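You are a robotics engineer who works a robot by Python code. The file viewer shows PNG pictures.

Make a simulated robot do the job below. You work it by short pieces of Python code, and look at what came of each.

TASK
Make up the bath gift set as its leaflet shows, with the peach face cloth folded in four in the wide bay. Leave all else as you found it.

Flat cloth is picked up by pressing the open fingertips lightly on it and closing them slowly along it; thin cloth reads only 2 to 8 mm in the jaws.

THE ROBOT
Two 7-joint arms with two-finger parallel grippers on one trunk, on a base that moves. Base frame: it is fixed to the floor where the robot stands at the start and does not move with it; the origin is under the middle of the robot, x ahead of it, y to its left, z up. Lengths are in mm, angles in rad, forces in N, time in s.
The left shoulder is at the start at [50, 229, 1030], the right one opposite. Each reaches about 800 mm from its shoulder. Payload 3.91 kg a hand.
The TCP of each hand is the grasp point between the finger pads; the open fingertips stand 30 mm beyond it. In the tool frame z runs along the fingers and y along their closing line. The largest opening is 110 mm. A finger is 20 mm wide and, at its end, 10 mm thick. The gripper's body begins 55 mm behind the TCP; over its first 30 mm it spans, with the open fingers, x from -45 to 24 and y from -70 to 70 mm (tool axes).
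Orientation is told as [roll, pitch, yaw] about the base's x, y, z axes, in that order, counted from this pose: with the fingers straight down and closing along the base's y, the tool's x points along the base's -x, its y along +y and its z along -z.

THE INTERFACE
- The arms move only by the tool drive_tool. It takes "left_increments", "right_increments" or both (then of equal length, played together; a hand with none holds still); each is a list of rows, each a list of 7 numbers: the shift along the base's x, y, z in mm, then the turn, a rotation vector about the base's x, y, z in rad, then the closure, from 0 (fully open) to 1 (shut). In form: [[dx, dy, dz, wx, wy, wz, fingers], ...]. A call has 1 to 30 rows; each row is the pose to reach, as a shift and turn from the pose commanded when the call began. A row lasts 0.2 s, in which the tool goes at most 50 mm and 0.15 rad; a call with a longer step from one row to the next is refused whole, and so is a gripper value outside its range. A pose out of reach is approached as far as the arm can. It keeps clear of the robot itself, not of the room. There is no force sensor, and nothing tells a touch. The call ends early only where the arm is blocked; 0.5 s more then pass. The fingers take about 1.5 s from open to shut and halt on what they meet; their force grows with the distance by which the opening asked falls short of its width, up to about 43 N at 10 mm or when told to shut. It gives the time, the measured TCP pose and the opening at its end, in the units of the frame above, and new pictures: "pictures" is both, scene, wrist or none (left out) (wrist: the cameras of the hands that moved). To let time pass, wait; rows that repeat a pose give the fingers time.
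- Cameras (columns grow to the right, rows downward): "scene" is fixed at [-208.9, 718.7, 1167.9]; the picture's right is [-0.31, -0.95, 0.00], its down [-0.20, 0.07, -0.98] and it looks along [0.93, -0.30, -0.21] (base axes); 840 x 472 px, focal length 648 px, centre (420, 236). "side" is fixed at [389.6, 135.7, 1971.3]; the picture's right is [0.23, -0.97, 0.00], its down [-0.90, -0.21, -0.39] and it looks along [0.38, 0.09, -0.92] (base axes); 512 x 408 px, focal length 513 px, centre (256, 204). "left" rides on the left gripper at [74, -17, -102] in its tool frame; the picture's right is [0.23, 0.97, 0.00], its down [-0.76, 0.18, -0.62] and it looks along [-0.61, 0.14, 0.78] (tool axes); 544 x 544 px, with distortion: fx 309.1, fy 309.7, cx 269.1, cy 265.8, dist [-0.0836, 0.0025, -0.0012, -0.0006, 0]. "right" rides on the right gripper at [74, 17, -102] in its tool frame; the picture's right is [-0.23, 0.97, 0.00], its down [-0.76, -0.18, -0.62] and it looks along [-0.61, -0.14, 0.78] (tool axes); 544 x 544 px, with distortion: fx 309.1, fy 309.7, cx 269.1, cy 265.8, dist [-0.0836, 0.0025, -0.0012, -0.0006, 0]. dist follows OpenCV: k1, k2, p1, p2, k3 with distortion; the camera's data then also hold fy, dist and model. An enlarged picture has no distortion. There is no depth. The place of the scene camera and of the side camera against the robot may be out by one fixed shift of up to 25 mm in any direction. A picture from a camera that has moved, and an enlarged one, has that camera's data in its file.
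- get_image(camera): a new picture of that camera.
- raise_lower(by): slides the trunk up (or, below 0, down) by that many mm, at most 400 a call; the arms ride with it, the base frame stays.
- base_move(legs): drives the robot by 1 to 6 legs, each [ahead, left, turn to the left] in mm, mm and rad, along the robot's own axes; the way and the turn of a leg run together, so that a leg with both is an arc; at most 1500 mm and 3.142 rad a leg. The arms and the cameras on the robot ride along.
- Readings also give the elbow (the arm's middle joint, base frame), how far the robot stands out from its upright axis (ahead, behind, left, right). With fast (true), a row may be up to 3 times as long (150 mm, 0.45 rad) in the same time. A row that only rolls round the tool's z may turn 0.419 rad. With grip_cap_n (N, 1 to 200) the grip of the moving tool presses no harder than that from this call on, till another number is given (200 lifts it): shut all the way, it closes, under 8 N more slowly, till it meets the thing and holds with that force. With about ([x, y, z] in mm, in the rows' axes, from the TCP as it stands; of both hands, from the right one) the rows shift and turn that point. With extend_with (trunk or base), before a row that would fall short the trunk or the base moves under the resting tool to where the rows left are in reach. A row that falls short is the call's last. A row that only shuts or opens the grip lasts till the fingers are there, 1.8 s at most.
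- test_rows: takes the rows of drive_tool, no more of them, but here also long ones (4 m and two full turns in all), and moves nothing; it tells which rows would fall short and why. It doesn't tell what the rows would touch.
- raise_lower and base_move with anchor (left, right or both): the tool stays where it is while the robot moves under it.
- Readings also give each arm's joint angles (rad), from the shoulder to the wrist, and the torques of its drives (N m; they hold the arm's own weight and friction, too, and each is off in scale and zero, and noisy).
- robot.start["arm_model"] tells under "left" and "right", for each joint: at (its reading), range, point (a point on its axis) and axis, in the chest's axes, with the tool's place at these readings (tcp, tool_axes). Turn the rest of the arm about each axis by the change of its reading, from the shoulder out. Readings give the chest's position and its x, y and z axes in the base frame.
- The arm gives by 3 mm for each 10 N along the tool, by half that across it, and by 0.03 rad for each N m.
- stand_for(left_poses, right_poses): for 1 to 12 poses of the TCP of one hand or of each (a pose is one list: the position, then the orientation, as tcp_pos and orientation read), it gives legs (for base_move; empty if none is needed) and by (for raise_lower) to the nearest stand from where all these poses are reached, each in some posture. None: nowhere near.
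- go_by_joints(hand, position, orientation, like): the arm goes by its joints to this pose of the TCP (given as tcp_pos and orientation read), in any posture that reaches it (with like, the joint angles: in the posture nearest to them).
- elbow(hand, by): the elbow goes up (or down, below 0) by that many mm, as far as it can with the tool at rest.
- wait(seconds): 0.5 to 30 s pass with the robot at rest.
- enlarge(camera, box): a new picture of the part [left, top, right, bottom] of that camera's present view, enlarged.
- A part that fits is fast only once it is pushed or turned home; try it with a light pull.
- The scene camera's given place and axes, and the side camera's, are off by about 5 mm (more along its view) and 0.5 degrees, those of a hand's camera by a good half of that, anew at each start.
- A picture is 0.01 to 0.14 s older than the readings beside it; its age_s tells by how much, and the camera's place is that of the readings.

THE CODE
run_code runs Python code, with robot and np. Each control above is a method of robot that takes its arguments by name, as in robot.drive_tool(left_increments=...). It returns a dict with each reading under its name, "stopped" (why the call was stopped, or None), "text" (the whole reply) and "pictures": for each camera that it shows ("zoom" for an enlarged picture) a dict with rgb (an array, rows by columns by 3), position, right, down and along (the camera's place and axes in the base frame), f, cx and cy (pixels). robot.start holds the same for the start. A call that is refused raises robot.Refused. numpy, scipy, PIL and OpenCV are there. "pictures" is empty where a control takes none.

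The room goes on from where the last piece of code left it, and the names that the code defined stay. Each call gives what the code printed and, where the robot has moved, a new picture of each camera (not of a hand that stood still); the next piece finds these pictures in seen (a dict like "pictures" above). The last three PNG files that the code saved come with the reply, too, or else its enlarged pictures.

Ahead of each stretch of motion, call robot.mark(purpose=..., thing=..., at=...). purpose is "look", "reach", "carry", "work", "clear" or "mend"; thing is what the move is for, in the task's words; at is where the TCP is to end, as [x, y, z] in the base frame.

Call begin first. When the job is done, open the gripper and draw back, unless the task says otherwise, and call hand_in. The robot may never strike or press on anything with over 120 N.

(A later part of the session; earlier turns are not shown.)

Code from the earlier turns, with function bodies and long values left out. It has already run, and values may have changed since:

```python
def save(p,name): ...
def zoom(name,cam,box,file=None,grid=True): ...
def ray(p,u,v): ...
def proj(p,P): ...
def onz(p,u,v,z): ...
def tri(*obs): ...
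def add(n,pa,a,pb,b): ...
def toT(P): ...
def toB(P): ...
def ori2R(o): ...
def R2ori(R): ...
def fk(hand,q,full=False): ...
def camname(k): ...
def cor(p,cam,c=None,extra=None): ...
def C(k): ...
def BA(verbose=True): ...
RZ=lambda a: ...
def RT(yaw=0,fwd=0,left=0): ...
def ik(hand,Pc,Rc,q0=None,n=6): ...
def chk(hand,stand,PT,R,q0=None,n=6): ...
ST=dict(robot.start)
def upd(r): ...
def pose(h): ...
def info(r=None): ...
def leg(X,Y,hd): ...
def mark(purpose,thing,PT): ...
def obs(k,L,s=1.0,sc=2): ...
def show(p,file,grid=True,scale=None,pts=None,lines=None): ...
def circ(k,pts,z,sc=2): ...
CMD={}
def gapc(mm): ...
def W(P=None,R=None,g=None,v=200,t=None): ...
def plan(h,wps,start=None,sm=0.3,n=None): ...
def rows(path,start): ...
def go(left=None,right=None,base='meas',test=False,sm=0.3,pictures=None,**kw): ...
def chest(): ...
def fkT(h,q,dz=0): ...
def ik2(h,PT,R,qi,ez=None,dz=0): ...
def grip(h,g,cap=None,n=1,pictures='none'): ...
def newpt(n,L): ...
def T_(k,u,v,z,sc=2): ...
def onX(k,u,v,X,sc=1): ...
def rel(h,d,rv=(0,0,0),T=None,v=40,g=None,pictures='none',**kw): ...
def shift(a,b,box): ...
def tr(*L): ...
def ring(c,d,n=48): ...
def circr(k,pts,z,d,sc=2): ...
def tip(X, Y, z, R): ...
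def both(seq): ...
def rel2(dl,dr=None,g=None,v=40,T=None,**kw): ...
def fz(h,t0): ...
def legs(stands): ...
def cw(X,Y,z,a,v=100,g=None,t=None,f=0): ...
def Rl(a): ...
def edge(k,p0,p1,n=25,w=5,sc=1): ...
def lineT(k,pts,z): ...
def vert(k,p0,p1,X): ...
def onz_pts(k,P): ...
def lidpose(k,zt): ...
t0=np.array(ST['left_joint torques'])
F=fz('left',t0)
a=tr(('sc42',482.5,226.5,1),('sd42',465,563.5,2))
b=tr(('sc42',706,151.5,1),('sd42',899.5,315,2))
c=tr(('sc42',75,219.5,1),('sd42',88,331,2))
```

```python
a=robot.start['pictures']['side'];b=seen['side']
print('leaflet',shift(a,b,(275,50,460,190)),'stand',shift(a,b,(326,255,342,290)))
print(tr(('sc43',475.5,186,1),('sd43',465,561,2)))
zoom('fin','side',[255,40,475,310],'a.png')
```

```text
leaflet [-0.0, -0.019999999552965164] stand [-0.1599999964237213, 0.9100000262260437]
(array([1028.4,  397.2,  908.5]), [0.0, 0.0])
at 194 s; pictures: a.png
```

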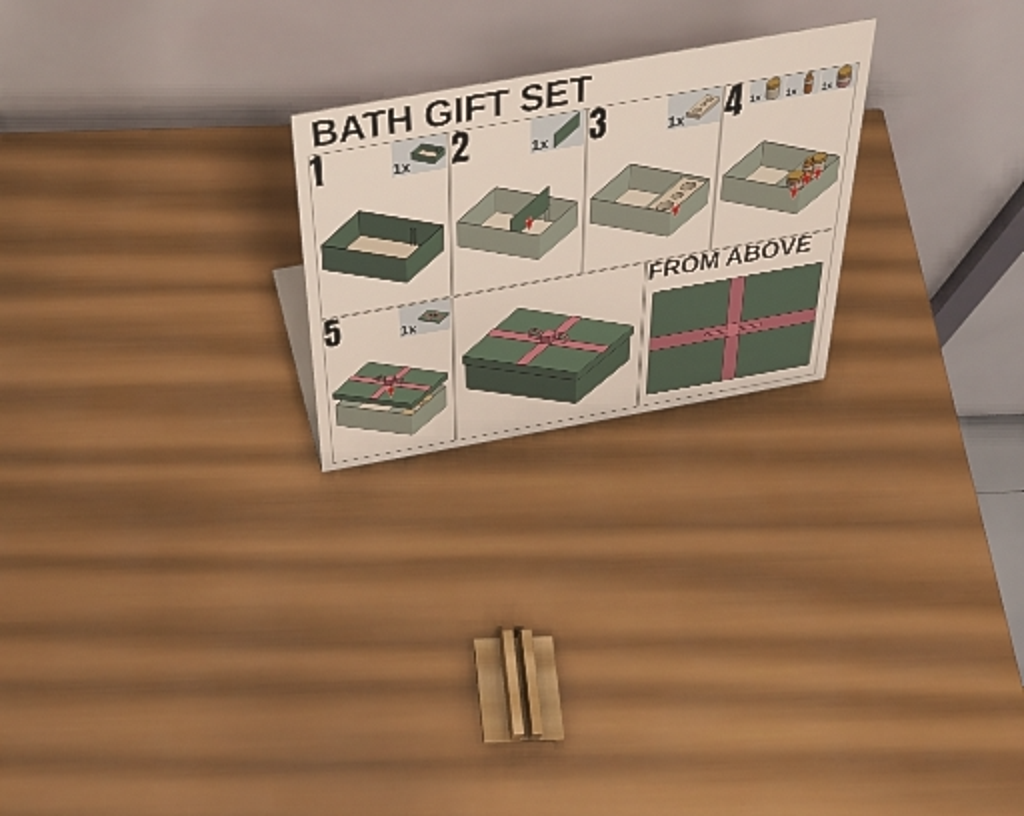

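Request:
hand_in()

```text
Handed in.
```

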